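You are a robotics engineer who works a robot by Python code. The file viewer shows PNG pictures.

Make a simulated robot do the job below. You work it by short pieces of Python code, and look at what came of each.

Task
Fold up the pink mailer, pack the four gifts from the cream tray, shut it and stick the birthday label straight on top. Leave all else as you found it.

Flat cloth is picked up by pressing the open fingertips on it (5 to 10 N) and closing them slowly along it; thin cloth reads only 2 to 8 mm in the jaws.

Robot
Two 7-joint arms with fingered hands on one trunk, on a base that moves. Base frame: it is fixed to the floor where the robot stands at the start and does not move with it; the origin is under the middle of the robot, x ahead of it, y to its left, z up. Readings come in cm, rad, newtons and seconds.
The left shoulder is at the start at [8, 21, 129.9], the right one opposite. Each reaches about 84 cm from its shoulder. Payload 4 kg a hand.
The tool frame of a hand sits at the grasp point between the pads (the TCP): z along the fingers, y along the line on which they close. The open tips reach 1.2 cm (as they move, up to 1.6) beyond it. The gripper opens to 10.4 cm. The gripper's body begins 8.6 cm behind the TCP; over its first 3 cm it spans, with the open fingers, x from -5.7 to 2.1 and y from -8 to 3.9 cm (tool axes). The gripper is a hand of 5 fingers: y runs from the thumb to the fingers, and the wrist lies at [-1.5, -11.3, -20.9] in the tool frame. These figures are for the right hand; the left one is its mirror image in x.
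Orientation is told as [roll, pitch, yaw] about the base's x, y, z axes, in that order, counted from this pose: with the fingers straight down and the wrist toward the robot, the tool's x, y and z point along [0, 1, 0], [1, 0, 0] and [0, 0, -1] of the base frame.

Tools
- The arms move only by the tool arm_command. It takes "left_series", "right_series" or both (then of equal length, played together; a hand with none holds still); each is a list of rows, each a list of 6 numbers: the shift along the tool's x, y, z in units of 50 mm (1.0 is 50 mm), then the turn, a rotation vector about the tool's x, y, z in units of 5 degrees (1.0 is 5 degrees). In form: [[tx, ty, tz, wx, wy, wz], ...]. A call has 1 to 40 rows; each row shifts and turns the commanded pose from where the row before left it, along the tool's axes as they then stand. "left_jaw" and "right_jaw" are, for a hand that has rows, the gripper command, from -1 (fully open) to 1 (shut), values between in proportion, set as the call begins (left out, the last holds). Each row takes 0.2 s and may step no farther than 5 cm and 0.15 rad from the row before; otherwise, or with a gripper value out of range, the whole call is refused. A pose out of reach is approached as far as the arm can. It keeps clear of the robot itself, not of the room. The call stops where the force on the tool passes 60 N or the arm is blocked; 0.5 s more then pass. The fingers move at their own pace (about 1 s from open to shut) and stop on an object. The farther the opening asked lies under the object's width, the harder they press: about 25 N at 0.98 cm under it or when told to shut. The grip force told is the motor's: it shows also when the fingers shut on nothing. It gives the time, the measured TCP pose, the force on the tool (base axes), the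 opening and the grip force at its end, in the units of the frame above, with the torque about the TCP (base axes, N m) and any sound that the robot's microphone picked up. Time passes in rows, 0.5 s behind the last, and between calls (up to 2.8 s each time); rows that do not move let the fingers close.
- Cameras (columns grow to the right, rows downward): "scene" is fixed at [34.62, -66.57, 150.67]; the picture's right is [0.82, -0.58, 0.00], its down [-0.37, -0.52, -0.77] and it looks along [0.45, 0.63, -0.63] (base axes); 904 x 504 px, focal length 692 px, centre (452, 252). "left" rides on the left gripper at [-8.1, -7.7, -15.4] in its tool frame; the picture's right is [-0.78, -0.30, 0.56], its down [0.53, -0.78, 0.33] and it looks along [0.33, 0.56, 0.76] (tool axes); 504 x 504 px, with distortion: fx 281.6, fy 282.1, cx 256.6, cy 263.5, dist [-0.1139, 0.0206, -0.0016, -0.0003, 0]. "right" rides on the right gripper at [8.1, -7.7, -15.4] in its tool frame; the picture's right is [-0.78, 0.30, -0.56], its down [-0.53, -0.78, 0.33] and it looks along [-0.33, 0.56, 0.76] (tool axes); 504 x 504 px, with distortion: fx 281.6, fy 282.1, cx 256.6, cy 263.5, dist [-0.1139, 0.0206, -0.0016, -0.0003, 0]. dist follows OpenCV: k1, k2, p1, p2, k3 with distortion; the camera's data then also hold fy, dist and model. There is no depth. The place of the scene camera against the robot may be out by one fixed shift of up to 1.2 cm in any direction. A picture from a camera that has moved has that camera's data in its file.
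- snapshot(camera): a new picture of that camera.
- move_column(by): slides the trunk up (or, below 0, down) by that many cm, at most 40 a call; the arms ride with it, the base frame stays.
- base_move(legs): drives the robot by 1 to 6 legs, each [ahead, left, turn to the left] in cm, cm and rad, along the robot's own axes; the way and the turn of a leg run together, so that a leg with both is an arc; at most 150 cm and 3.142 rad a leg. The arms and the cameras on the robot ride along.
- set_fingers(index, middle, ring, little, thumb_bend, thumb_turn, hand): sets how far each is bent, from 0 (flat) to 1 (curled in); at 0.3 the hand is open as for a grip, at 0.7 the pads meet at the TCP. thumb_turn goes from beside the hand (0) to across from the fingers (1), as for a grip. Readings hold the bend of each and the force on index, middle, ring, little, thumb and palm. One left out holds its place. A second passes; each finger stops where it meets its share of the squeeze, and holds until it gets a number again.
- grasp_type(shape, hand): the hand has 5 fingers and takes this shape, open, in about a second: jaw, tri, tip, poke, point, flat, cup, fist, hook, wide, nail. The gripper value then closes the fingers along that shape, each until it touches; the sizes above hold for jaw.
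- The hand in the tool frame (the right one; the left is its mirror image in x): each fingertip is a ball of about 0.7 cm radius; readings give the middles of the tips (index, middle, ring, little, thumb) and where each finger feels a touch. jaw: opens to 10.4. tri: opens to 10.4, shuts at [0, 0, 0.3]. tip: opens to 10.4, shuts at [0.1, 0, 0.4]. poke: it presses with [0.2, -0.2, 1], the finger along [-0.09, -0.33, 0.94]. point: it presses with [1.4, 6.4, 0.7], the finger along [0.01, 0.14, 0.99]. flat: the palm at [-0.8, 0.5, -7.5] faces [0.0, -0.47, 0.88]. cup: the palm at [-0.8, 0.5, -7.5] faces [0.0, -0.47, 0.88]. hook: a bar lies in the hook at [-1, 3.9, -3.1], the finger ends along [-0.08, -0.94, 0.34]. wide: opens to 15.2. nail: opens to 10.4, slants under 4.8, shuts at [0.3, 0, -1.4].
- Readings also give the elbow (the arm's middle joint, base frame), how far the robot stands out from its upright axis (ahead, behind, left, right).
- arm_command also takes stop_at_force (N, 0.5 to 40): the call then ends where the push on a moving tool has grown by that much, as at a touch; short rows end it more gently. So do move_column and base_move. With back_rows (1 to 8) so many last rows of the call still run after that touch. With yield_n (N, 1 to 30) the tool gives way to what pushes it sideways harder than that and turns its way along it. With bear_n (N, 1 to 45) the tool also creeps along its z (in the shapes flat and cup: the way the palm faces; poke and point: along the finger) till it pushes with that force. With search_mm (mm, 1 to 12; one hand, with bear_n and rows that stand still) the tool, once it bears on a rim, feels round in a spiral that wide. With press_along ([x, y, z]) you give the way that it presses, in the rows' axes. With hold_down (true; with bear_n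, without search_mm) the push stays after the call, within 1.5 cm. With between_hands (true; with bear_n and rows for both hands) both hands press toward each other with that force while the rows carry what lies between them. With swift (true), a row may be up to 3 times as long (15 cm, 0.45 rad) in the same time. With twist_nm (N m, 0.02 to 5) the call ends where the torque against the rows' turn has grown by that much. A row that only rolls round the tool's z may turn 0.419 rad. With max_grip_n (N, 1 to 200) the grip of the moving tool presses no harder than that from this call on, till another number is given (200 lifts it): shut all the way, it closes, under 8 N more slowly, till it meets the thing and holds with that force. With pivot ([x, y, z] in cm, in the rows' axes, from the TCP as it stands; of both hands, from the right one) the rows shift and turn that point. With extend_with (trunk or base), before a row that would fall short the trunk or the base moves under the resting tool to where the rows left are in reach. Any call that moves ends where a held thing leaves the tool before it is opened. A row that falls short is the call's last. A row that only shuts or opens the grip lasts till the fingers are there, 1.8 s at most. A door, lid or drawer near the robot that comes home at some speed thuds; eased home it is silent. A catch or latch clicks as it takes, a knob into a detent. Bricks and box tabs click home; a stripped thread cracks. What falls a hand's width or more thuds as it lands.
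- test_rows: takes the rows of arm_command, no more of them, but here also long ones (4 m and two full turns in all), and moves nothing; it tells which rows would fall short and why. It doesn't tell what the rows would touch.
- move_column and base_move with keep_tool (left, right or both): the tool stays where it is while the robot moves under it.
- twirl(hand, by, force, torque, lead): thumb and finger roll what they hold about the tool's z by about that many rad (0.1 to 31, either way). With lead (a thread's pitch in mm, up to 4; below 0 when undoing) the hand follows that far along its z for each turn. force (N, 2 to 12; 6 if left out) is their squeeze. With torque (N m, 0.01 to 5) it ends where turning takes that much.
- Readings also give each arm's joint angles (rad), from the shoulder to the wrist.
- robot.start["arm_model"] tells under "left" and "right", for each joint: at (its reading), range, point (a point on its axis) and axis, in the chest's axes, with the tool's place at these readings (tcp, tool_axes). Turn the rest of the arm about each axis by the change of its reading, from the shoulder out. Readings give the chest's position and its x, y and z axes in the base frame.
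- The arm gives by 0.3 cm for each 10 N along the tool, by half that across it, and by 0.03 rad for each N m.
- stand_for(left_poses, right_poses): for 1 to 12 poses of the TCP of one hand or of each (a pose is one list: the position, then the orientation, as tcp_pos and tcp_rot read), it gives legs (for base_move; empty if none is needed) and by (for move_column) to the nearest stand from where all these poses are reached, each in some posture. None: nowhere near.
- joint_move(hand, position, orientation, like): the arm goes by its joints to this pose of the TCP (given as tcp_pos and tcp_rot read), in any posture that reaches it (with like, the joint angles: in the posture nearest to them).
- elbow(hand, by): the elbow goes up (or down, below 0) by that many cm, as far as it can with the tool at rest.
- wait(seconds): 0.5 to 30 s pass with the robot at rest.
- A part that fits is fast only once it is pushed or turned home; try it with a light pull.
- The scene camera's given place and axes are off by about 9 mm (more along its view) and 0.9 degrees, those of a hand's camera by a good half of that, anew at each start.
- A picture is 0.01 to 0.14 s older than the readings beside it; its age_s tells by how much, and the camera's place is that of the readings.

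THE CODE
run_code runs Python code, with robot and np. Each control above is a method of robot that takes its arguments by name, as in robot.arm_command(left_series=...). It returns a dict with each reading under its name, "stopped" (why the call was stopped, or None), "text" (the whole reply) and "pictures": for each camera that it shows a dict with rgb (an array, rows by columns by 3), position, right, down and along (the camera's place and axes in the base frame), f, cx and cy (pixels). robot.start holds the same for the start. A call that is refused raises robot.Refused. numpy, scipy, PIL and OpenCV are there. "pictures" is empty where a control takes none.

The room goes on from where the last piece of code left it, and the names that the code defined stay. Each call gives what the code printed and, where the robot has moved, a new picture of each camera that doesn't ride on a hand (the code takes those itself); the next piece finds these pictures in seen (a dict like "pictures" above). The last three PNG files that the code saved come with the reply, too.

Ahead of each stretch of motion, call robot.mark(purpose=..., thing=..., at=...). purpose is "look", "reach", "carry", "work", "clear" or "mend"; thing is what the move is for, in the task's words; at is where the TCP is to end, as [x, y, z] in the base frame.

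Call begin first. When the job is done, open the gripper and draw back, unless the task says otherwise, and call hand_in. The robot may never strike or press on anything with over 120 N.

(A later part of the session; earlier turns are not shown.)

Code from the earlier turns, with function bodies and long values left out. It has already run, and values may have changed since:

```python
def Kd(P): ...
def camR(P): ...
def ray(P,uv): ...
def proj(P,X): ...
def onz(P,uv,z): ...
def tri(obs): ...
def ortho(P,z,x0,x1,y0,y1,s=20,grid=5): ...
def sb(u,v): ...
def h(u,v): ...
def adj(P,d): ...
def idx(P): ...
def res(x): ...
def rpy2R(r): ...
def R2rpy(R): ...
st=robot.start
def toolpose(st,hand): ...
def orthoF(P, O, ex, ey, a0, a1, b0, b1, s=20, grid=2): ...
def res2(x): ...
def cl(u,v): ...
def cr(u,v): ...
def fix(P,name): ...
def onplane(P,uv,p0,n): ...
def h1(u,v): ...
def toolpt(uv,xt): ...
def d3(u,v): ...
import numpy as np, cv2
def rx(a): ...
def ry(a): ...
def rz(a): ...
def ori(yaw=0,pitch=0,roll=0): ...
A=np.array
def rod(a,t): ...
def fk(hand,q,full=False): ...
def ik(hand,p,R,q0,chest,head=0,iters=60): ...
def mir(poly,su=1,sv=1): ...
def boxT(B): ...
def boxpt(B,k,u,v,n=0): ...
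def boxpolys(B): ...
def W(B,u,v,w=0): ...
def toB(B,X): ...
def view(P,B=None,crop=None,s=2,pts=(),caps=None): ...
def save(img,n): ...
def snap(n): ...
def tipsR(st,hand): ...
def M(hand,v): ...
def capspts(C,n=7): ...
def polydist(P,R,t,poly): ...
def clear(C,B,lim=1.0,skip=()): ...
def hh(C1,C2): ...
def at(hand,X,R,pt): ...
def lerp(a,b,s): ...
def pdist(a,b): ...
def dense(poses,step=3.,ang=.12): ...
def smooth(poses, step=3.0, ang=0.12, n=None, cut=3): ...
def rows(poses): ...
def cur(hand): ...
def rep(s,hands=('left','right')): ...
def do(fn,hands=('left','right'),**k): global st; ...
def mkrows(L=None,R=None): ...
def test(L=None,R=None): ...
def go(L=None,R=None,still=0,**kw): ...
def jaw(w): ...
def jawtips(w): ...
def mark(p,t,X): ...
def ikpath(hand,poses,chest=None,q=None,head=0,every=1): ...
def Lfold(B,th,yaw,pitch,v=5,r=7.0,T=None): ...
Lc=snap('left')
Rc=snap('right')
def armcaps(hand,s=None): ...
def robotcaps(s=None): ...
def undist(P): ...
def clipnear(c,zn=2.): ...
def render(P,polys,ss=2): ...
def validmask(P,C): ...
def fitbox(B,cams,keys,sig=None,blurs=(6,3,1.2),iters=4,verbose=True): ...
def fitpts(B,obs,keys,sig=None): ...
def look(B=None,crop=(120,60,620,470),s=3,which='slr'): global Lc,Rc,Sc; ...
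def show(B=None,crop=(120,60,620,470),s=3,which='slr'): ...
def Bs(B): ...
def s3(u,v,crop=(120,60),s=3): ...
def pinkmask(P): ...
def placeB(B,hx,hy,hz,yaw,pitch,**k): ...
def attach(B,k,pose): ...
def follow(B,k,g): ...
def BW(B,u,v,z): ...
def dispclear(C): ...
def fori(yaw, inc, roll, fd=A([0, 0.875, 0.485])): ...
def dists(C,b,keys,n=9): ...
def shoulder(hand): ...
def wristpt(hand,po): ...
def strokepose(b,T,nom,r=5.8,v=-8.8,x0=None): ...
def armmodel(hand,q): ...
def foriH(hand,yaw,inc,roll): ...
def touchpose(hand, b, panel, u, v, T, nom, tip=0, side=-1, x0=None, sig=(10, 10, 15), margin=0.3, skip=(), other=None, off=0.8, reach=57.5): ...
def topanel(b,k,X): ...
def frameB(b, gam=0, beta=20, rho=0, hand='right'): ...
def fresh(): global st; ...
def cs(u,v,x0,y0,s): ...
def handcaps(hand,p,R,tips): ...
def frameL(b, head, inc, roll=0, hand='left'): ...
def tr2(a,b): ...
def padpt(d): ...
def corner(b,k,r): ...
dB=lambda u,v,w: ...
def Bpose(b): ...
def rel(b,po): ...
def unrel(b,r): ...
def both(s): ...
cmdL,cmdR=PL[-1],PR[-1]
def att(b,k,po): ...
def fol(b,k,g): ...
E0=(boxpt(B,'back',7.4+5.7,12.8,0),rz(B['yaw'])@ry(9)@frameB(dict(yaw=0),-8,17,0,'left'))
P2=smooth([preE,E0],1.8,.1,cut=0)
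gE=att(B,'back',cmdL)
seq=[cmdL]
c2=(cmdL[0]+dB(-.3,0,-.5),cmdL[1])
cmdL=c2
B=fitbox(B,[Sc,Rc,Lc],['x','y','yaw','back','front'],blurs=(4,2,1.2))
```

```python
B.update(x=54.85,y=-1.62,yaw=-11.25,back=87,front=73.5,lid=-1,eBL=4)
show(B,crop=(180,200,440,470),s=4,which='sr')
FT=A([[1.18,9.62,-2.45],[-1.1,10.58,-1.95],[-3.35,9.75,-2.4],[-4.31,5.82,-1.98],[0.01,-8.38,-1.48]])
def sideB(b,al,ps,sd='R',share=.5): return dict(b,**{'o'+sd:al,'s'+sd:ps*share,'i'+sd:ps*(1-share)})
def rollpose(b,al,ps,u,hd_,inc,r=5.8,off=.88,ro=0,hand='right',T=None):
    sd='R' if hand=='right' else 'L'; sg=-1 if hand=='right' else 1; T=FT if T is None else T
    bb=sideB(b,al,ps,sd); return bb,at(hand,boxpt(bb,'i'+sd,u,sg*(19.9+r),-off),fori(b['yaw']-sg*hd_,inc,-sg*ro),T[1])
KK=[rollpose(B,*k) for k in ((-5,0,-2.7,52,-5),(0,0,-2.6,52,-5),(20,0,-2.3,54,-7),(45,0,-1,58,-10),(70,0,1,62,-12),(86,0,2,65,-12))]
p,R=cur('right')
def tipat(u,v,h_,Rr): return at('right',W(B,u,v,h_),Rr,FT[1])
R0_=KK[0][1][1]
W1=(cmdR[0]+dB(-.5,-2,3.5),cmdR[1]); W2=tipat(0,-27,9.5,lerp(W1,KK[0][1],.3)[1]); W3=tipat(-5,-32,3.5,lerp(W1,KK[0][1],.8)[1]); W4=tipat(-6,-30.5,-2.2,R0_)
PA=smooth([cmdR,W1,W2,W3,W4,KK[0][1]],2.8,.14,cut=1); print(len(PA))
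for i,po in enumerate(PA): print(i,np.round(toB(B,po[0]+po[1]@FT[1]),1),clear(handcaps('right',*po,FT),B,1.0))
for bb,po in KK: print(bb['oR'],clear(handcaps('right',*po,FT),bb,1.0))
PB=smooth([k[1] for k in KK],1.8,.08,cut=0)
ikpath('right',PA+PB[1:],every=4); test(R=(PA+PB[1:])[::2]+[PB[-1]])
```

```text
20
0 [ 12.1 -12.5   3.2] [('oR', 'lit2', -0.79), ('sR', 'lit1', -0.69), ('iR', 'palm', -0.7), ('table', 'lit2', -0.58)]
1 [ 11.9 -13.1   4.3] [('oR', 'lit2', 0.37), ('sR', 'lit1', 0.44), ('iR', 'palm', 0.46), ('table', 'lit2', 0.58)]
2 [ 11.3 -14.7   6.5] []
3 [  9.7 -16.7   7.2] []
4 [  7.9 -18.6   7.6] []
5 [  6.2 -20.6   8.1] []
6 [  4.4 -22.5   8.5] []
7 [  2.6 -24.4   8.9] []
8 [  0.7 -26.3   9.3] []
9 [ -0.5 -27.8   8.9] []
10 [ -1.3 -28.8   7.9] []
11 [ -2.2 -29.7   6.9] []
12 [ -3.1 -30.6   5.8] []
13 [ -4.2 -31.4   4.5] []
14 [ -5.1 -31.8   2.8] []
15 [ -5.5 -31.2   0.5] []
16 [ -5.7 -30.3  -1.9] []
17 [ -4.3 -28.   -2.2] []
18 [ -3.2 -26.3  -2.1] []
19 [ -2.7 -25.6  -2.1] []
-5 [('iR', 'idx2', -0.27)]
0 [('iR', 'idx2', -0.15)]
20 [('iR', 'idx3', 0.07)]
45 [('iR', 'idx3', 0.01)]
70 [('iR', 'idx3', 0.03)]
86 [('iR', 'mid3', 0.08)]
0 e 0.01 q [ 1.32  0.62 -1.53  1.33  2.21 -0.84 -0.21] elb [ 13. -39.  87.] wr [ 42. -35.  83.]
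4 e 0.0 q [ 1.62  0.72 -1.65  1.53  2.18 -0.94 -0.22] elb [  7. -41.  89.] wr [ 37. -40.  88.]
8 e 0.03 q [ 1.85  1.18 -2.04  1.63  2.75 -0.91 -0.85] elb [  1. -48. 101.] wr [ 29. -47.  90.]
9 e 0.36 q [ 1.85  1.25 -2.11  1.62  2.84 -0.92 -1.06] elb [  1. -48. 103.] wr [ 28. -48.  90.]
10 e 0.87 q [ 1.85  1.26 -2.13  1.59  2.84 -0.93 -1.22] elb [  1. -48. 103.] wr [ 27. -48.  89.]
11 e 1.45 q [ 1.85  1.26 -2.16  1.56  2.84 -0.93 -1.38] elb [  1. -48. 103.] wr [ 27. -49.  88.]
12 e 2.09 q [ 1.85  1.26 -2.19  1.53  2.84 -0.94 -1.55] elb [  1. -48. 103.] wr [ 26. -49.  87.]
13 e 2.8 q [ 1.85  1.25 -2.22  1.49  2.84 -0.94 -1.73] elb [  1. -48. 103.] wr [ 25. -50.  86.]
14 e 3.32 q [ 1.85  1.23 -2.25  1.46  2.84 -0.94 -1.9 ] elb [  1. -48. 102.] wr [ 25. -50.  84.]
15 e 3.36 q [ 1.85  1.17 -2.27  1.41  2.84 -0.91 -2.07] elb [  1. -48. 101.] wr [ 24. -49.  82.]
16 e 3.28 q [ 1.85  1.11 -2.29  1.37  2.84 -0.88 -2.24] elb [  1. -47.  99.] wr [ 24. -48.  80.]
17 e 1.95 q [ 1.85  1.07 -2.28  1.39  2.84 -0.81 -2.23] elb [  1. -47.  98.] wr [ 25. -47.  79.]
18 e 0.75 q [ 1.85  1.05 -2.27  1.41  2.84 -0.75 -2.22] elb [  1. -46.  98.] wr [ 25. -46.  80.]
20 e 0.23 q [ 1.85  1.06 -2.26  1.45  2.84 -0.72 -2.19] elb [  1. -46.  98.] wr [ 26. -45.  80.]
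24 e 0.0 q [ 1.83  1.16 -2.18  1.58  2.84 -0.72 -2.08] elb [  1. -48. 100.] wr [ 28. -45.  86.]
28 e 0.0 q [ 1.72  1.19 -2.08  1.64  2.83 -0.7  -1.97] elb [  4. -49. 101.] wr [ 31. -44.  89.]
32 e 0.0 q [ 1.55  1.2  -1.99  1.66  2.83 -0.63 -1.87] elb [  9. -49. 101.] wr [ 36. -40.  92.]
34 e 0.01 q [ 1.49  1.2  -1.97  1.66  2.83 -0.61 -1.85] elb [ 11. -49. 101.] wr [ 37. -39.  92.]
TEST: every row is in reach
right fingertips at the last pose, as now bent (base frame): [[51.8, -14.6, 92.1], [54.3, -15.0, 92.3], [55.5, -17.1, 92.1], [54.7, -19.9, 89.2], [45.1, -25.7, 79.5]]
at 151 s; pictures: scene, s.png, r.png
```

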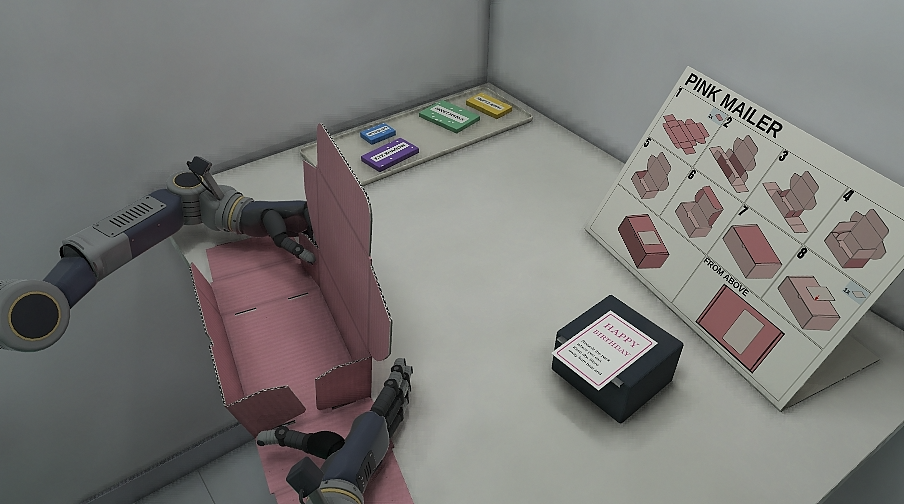

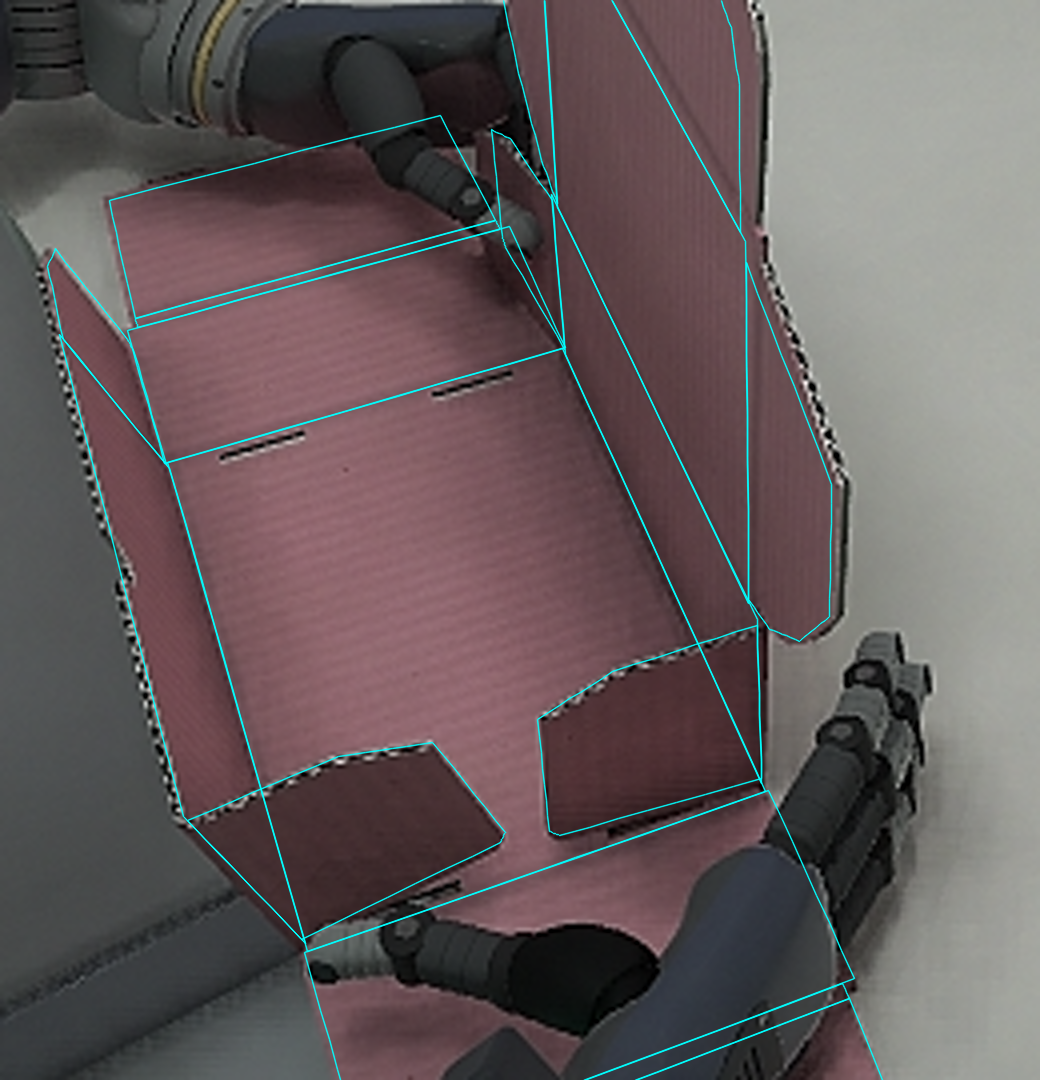

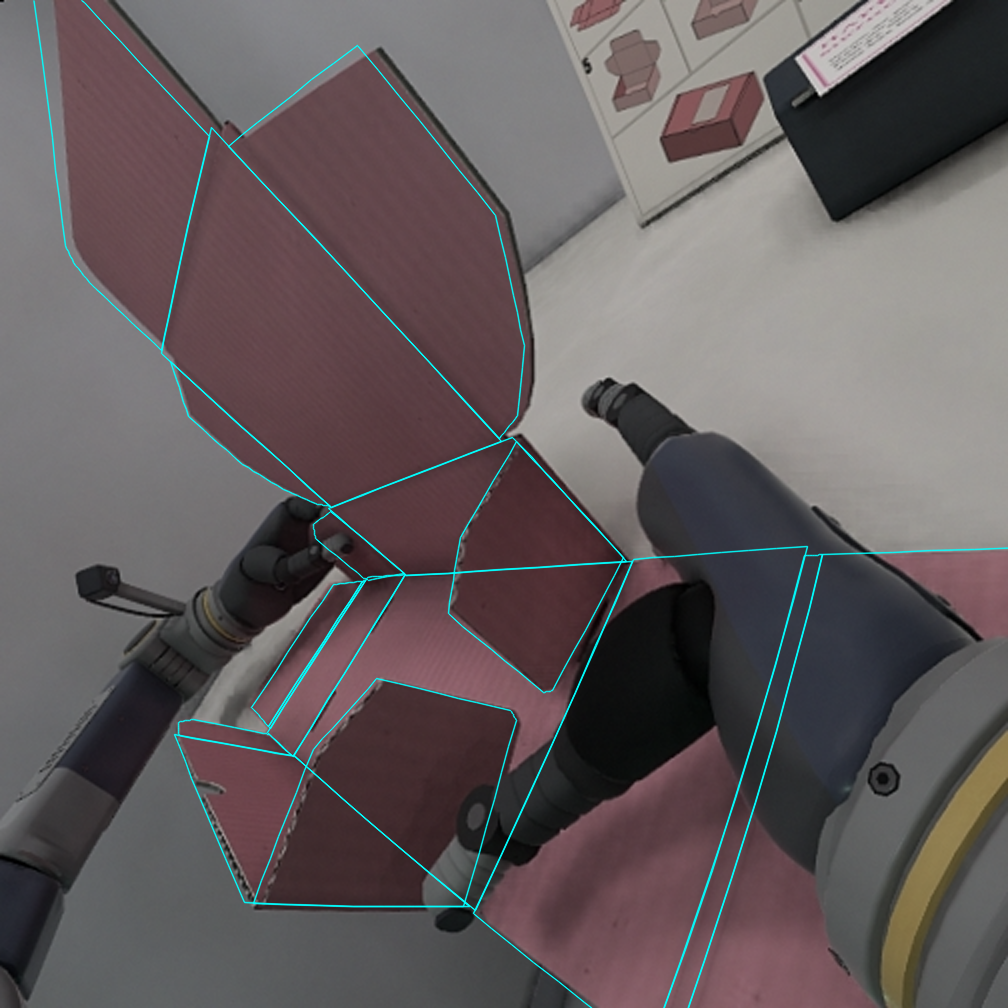

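```python
c2=(cmdL[0]+dB(-.45,0,-.12),rz(4)@cmdL[1])
KK=[rollpose(B,*k) for k in ((-4,0,-2.6,56,-2),(0,0,-2.6,56,-2),(20,0,-2.3,57,-5),(45,0,-1,60,-8),(70,0,1,63,-10),(86,0,2,65,-10))]
R0_=KK[0][1][1]
W1=(cmdR[0]+dB(-.5,-2,3.5),cmdR[1]); W2=tipat(1.5,-26,9.5,lerp(W1,KK[0][1],.3)[1]); W3=tipat(-3.2,-31.5,3.5,lerp(W1,KK[0][1],.8)[1]); W4=tipat(-4.2,-30.5,-2.2,R0_)
PA=smooth([cmdR,W1,W2,W3,W4,KK[0][1]],2.8,.14,cut=1); PA=[cmdR,cmdR]+PA
print([clear(handcaps('right',*po,FT),B,1.0) for po in PA[4:]])
test(R=PA)
mark('reach','right side flap of the pink mailer',PA[-1][0])
go(L=dense([cmdL,c2],.25),R=PA); cmdL=c2; cmdR=PA[-1]
look(B,crop=(100,100,470,504),s=3,which='sr')
```

```text
[[], [], [], [], [], [], [], [], [], [], [], [], [], [], [], [], [('iR', 'idx2', 0.75)], [('iR', 'idx2', 0.67)]]
TEST: every row is in reach
right fingertips at the last pose, as now bent (base frame): [[45.0, -25.3, 76.3], [47.4, -26.1, 76.3], [48.2, -28.4, 76.3], [46.7, -31.3, 73.9], [35.2, -36.7, 66.2]]
t 152.8 stopped: stopped in row 5 (right hand): the held thing left the tool; the commanded pose is now the measured one
  left p [64.29, 9.69, 83.2] rpy [-74.4  -7.4   1. ] F [0.0, 0.3, 2.4] w 0.0 ff [13.8, 5.9, 1.6, 0.0, 21.5, 0.0] elb [25.0, 16.74, 85.17] q [-0.2   0.58  0.74  1.08  1.06 -1.3  -0.27]
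  right p [53.18, -15.05, 83.99] rpy [81.6 -0.1 -0.2] F [-0.7, -0.5, 0.0] w 16.55 ff [0.0, 0.1, 0.1, 0.1, 0.0, 0.0] elb [11.88, -39.43, 87.49] q [ 1.38  0.66 -1.56  1.41  2.19 -0.83 -0.15]
  > left_touch: [[-0.56, 0.13, 0.33], [1.06, -0.18, 0.14], [2.62, -0.46, -0.15], -, [0.06, -0.23, 0.32]]
  > left joints allow a turn about the tool's z of: [0.873, -2.269]
  > right joints allow a turn about the tool's z of: [2.793, -1.571]
  > stopped in row 5 (right hand): the held thing left the tool; the commanded pose is now the measured one
  err left [ 0.33 -0.03  0.33] 0.3
  err right [12.38 16.07 14.83] 84.3
at 153 s; pictures: scene, s.png, r.png
```

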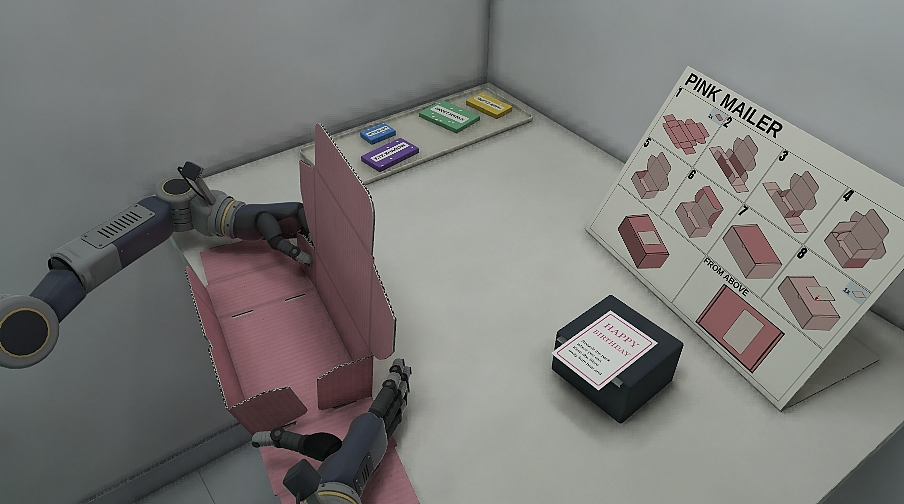

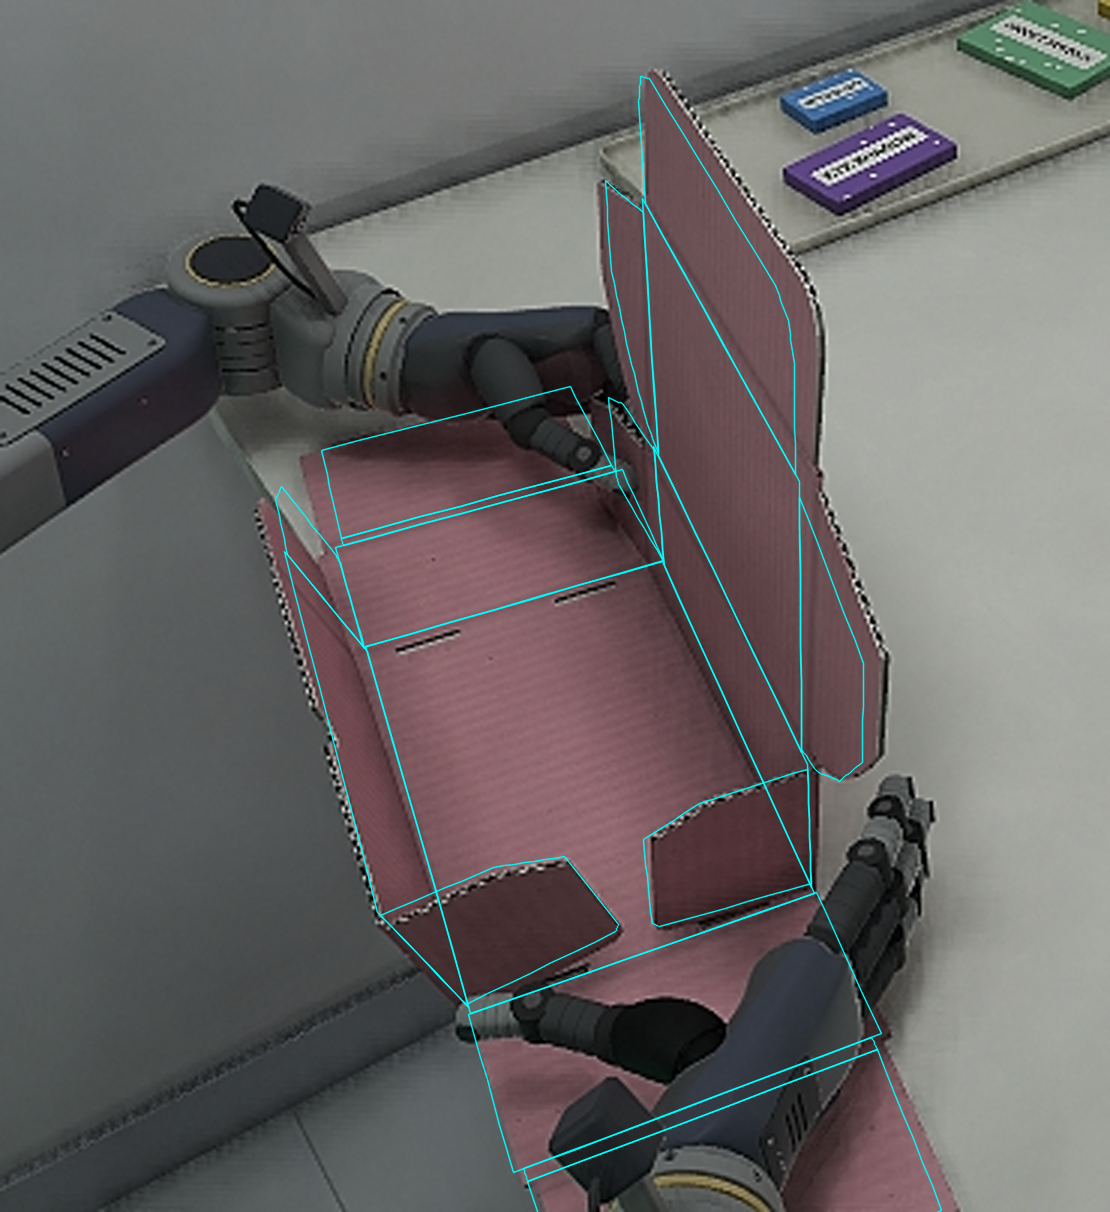

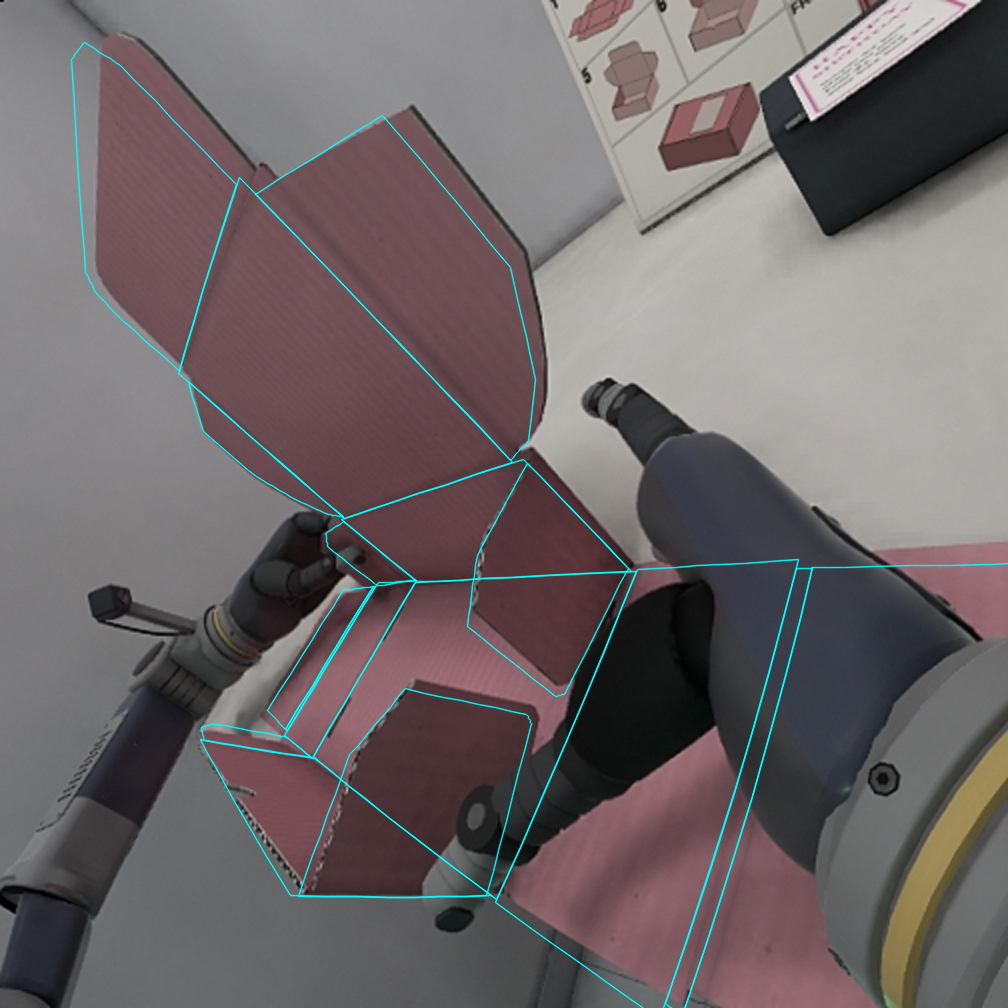

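```python
B.update(x=54.6,y=-1.7,yaw=-9.6,back=84)
B=fitbox(B,[Sc,Rc,Lc],['x','y','yaw','back'],blurs=(4,2,1.2))
cmdL=cur('left'); c1=(cmdL[0]+dB(0,0,-.45),cmdL[1]); c2=(cmdL[0]+dB(-.6,0,-.62),cmdL[1])
KK=[rollpose(B,*k) for k in ((-4,0,-2.9,56,-2),)]
R0_=KK[0][1][1]; cmdR=cur('right')
W1=(cmdR[0]+dB(-.5,-1.3,2.2),cmdR[1]); W2=tipat(1.5,-26,9.5,lerp(W1,KK[0][1],.3)[1]); W3=tipat(-3.2,-31.5,3.5,lerp(W1,KK[0][1],.8)[1]); W4=tipat(-4.4,-30.5,-2.2,R0_)
PA=smooth([cmdR,W1,W2,W3,W4,KK[0][1]],2.8,.14,cut=1)
print([clear(handcaps('right',*po,FT),B,1.0) for po in PA[1:]])
go(L=dense([cmdL,c1,c2],.15),R=PA); cmdL=c2; cmdR=PA[-1]
look(None,which=''); B=fitbox(B,[Sc,Rc,Lc],['x','y','yaw','back'],blurs=(4,2,1.2)); show(B,crop=(100,100,470,504),s=3,which='sr')
```

```text
fit {'x': (54.7, 0.02), 'y': (-1.96, 0.02), 'yaw': (-9.86, 0.08), 'back': (85.6, 0.08)} res 877.5
[[], [('dR', 'idx3', 0.93)], [], [], [], [], [], [], [], [], [], [], [], [], [], [], [('iR', 'idx2', 0.75)], [('iR', 'idx2', 0.67), ('table', 'ring3', 0.96)]]
t 156.9 stopped: None
  left p [63.83, 9.8, 83.16] rpy [-74.6  -7.7   1.2] F [2.6, -0.9, 9.9] w 0.0 ff [12.9, 8.1, 1.8, 0.0, 21.0, 0.0] elb [24.58, 16.73, 85.16] q [-0.2   0.57  0.74  1.08  1.08 -1.31 -0.28]
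  right p [40.93, -31.75, 69.23] rpy [  0.1 -31.3  46.2] F [0.6, 0.0, -0.4] w 16.55 ff [0.1, 0.0, 0.0, 0.1, 0.1, 0.1] elb [1.57, -45.26, 95.85] q [ 1.84  1.   -2.1   1.38  2.54 -0.86 -1.97]
  > left_touch: [[-0.68, 0.07, 0.35], [1.21, -0.17, 0.23], [2.59, -0.33, -0.07], -, [-0.02, -0.33, 0.26]]
  > left joints allow a turn about the tool's z of: [0.873, -2.269]
  > right joints allow a turn about the tool's z of: [0.175, -2.094]
  err left [0.13 0.01 0.58] 0.4
  err right [-0.14 -0.01  0.07] 0.3
fit {'x': (54.74, 0.02), 'y': (-1.63, 0.02), 'yaw': (-8.92, 0.08), 'back': (87.91, 0.11)} res 851.7
at 157 s; pictures: scene, s.png, r.png
```

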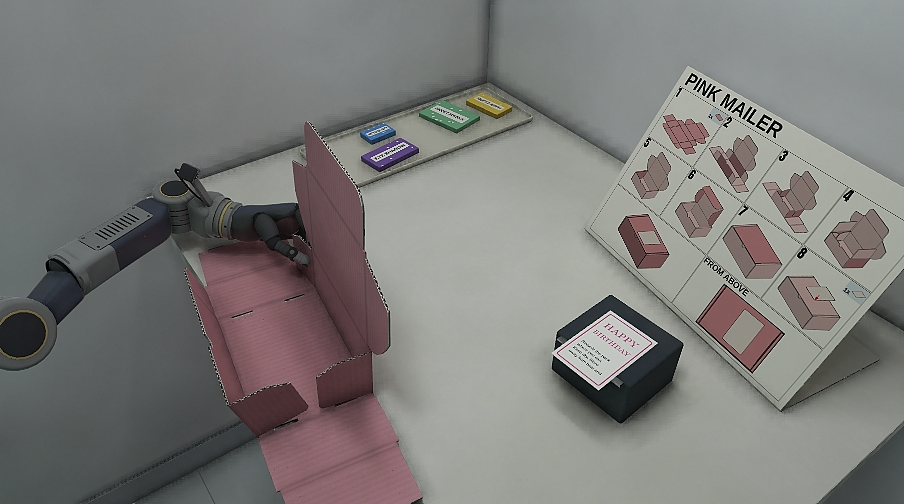

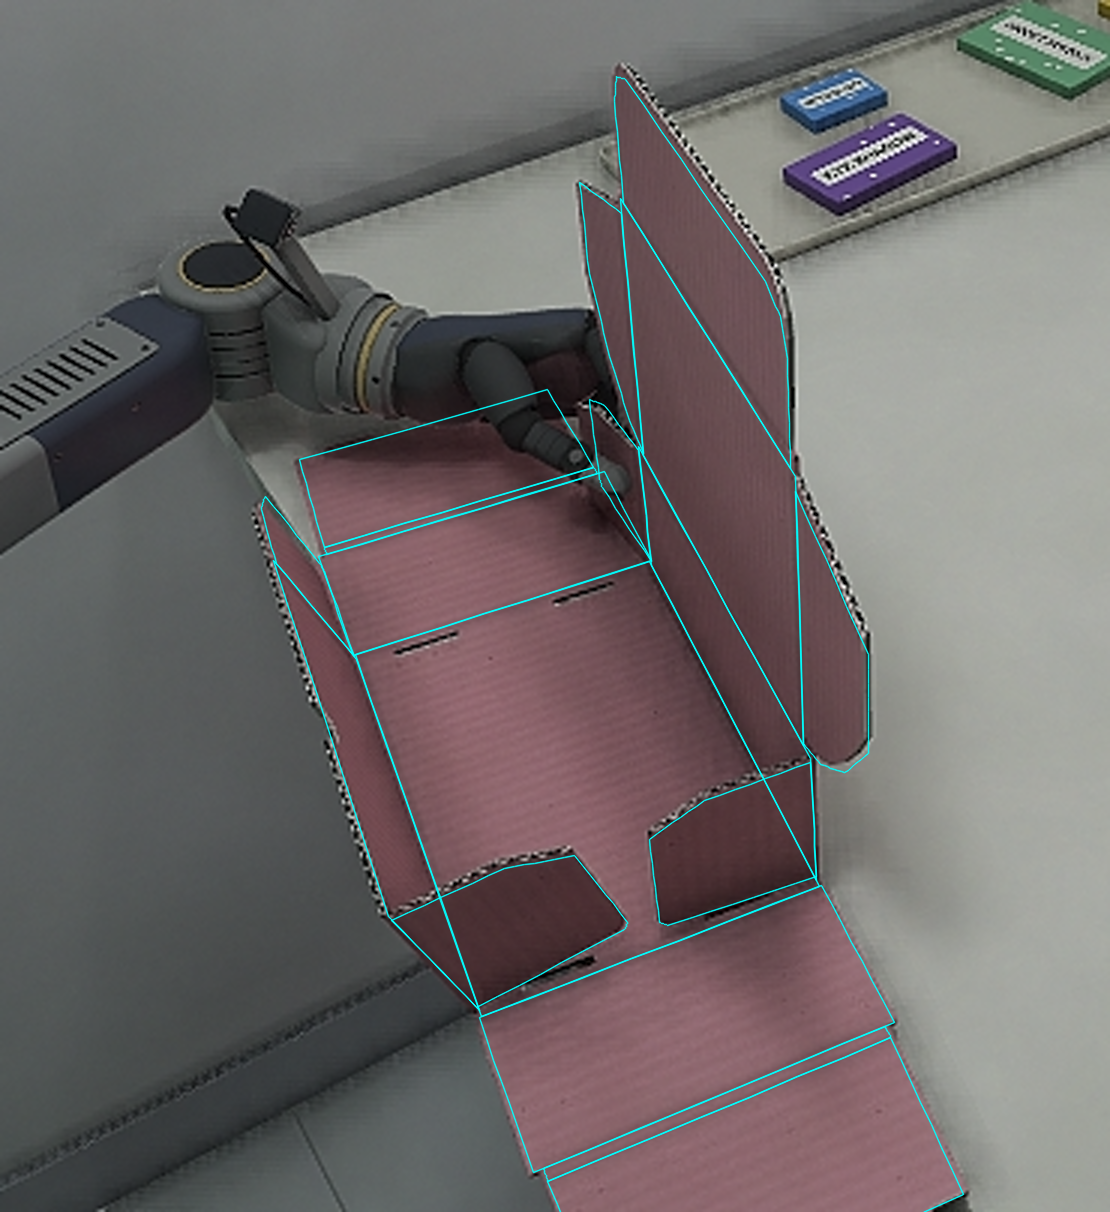

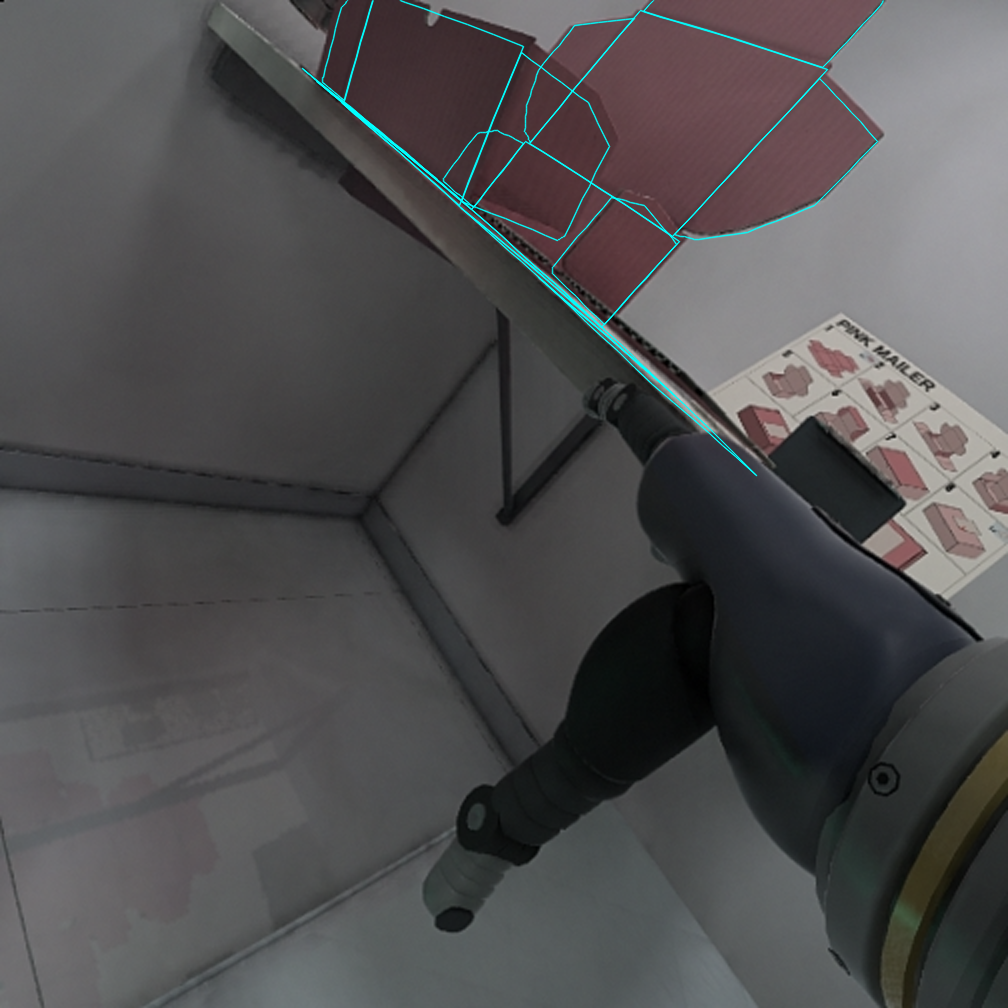

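```python
B.update(x=54.72,y=-1.8,yaw=-9.2,back=88)
KK=[rollpose(B,*k) for k in ((0,0,-3.0,56,-2),(10,0,-2.9,56,-3),(22,0,-2.5,57,-5),(34,0,-1.9,58.5,-7),(46,0,-1.1,60,-8))]
PB=smooth([cmdR]+[k[1] for k in KK],1.5,.08,cut=0)
print([clear(handcaps('right',*po,FT),dict(B,oR=100),1.2) for po in PB])
mark('work','right side wall of the pink mailer',rollpose(B,86,0,2,65,-10)[1][0])
go(R=PB); cmdR=PB[-1]
print(st['left_ft_force'],st['right_fingertips'])
look(KK[-1][0],crop=(100,100,470,504),s=3,which='sr')
```

```text
[[('table', 'ring3', 0.96)], [('table', 'ring3', 0.82)], [('table', 'ring3', 0.7)], [], [], [], [], [], [], [], [], []]
t 159.6 stopped: None
  right p [44.62, -28.28, 79.88] rpy [  0.2 -37.4  50.5] F [-0.9, -0.1, -0.2] w 16.43 ff [0.7, 0.5, 0.0, 0.0, 0.1, 0.1] elb [3.03, -47.38, 98.82] q [ 1.76  1.12 -1.95  1.58  2.58 -0.85 -1.78]
  > left_touch: [[-0.61, 0.13, 0.32], [1.22, -0.19, 0.26], [2.59, -0.47, -0.08], -, [0.03, -0.29, 0.28]]
  > right_touch: [[1.56, 10.21, -2.17], [-0.63, 11.22, -1.68], -, -, -]
  > right joints allow a turn about the tool's z of: [1.396, -2.269]
  err right [-0.05  0.    0.05] 0.5
[2.6, -0.4, 9.1] [[1.24, 9.55, -2.42], [-1.08, 10.46, -1.76], [-3.38, 9.8, -2.38], [-4.31, 5.82, -1.98], [0.01, -8.38, -1.48]]
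at 160 s; pictures: scene, s.png, r.png
```

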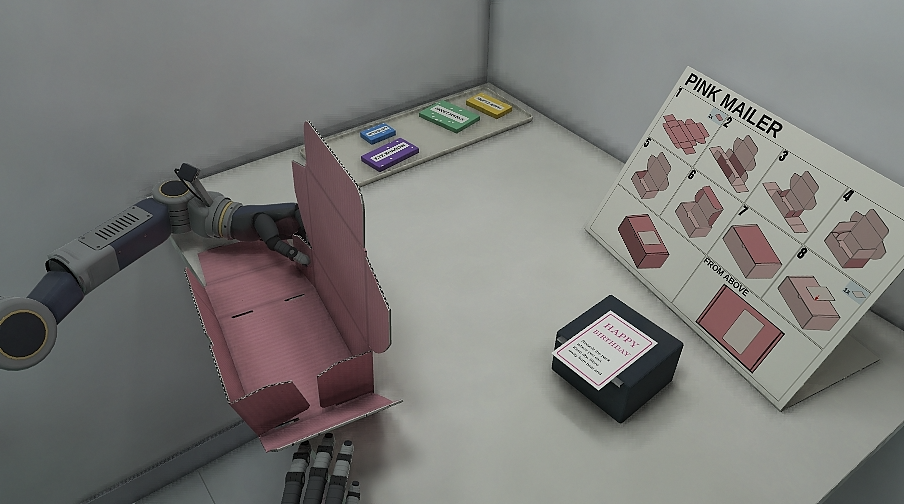

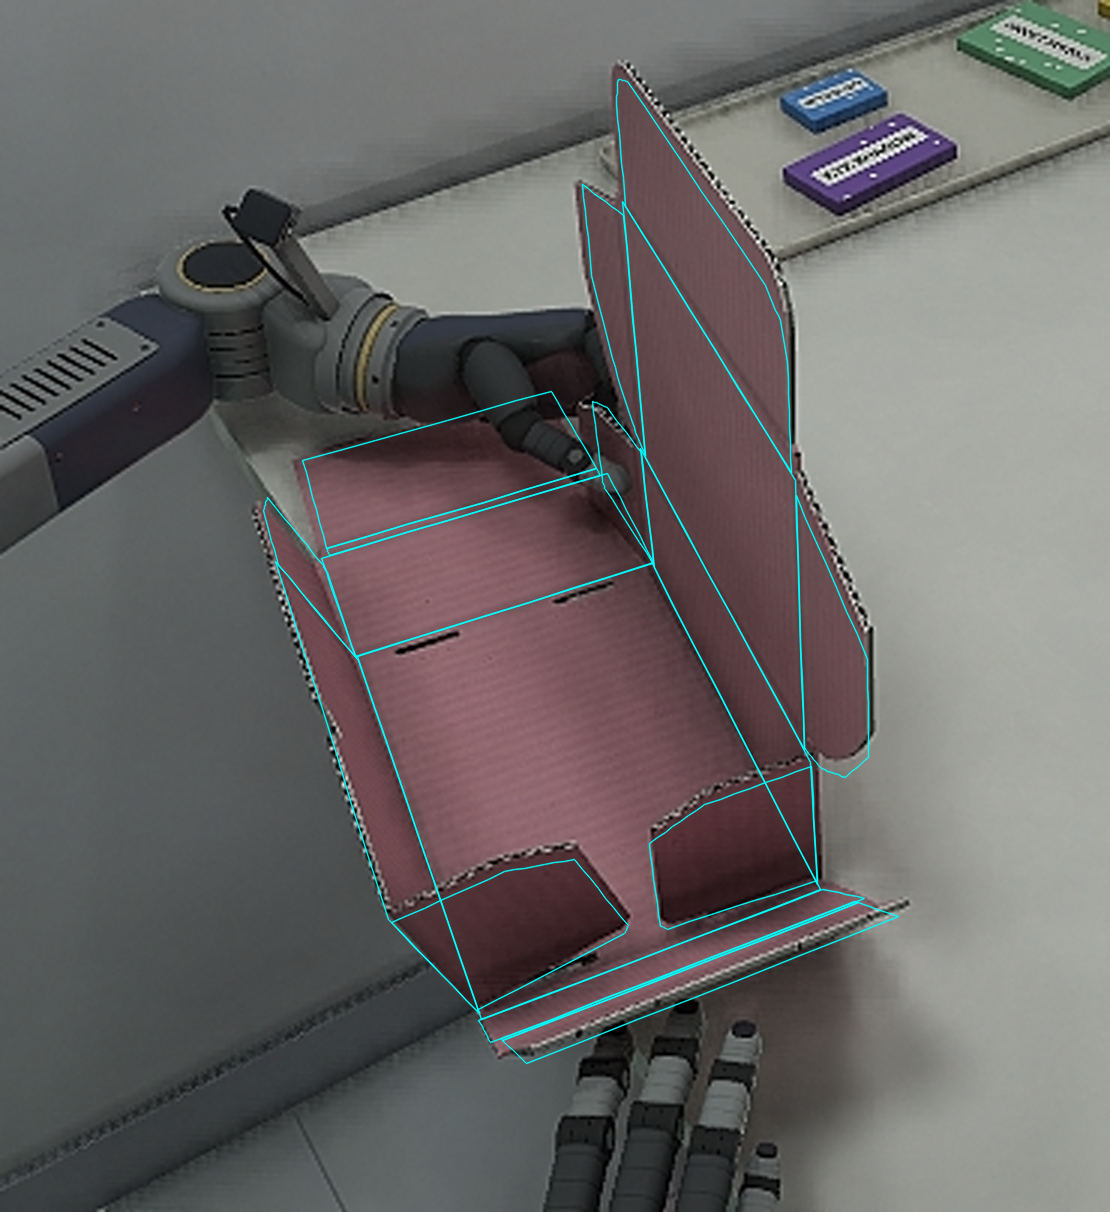

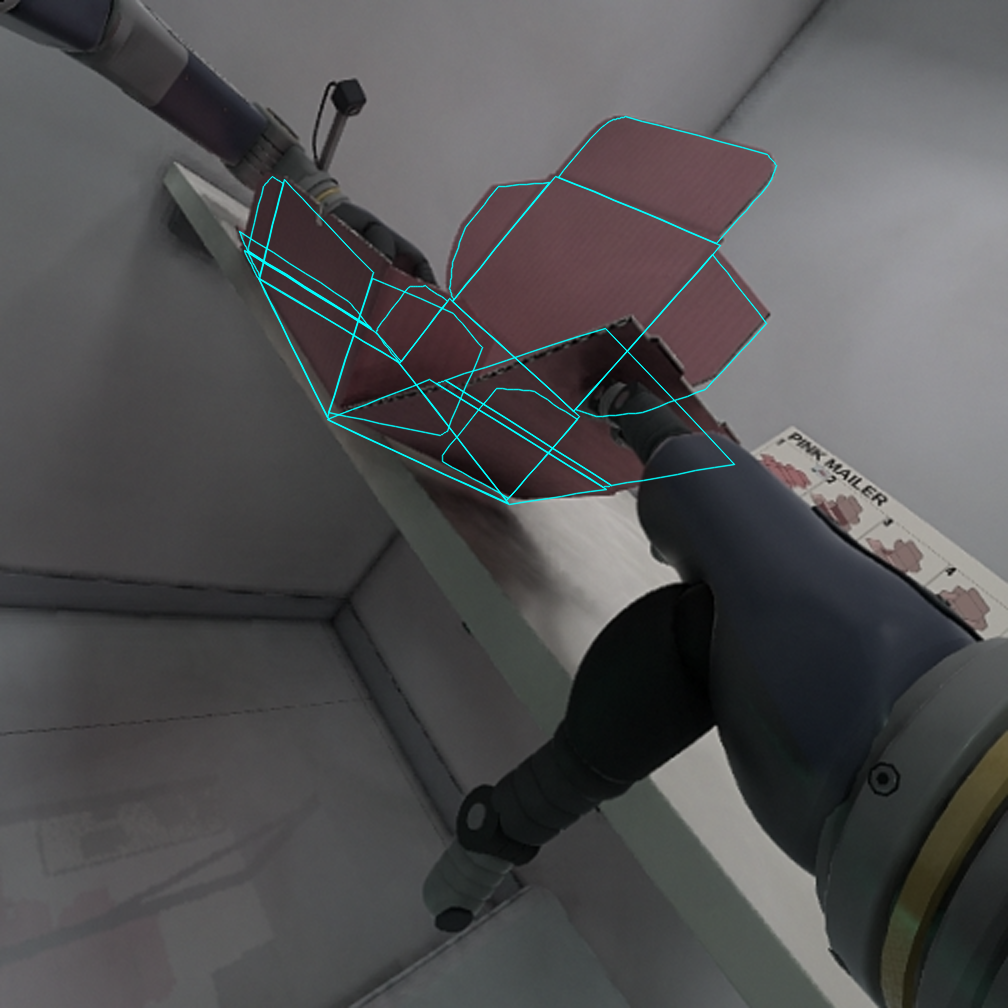

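```python
B.update(x=54.7,y=-1.7,yaw=-8.9,roll=-1.0,z=78.35)
KK=[rollpose(B,*k) for k in ((58,0,-.2,61.5,-9),(70,0,.8,63,-10),(80,0,1.5,64,-10),(89,2,1.9,65,-10))]
PB=smooth([cmdR]+[k[1] for k in KK],1.5,.08,cut=0)
print([clear(handcaps('right',*po,FT),dict(B,oR=100),1.2) for po in PB])
go(R=PB); cmdR=PB[-1]
print(st['left_ft_force'],st['right_fingertips'])
look(KK[-1][0],crop=(100,100,470,504),s=3)
```

```text
[[], [], [], [], [], [], [], [], [], [], []]
t 162.1 stopped: None
  right p [49.76, -19.09, 84.68] rpy [  0.3 -39.6  56.1] F [-0.4, -0.9, -0.6] w 16.44 ff [0.0, 0.6, 0.0, 0.0, 0.1, 0.1] elb [10.39, -47.38, 96.87] q [ 1.49  1.06 -1.78  1.66  2.41 -0.72 -1.52]
  > left_touch: [[-0.63, 0.12, 0.28], [1.28, -0.27, 0.19], [2.61, -0.43, -0.15], -, [0.08, -0.31, 0.31]]
  > right_touch: [-, [-0.72, 11.38, -1.85], -, -, -]
  > right joints allow a turn about the tool's z of: [1.222, -2.443]
  err right [-0.12  0.11  0.08] 0.7
[1.2, -1.8, 8.9] [[0.89, 9.47, -2.26], [-1.08, 10.65, -1.92], [-3.38, 9.8, -2.38], [-4.31, 5.82, -1.98], [0.01, -8.38, -1.48]]
at 162 s; pictures: scene, s.png, l.png, r.png
```

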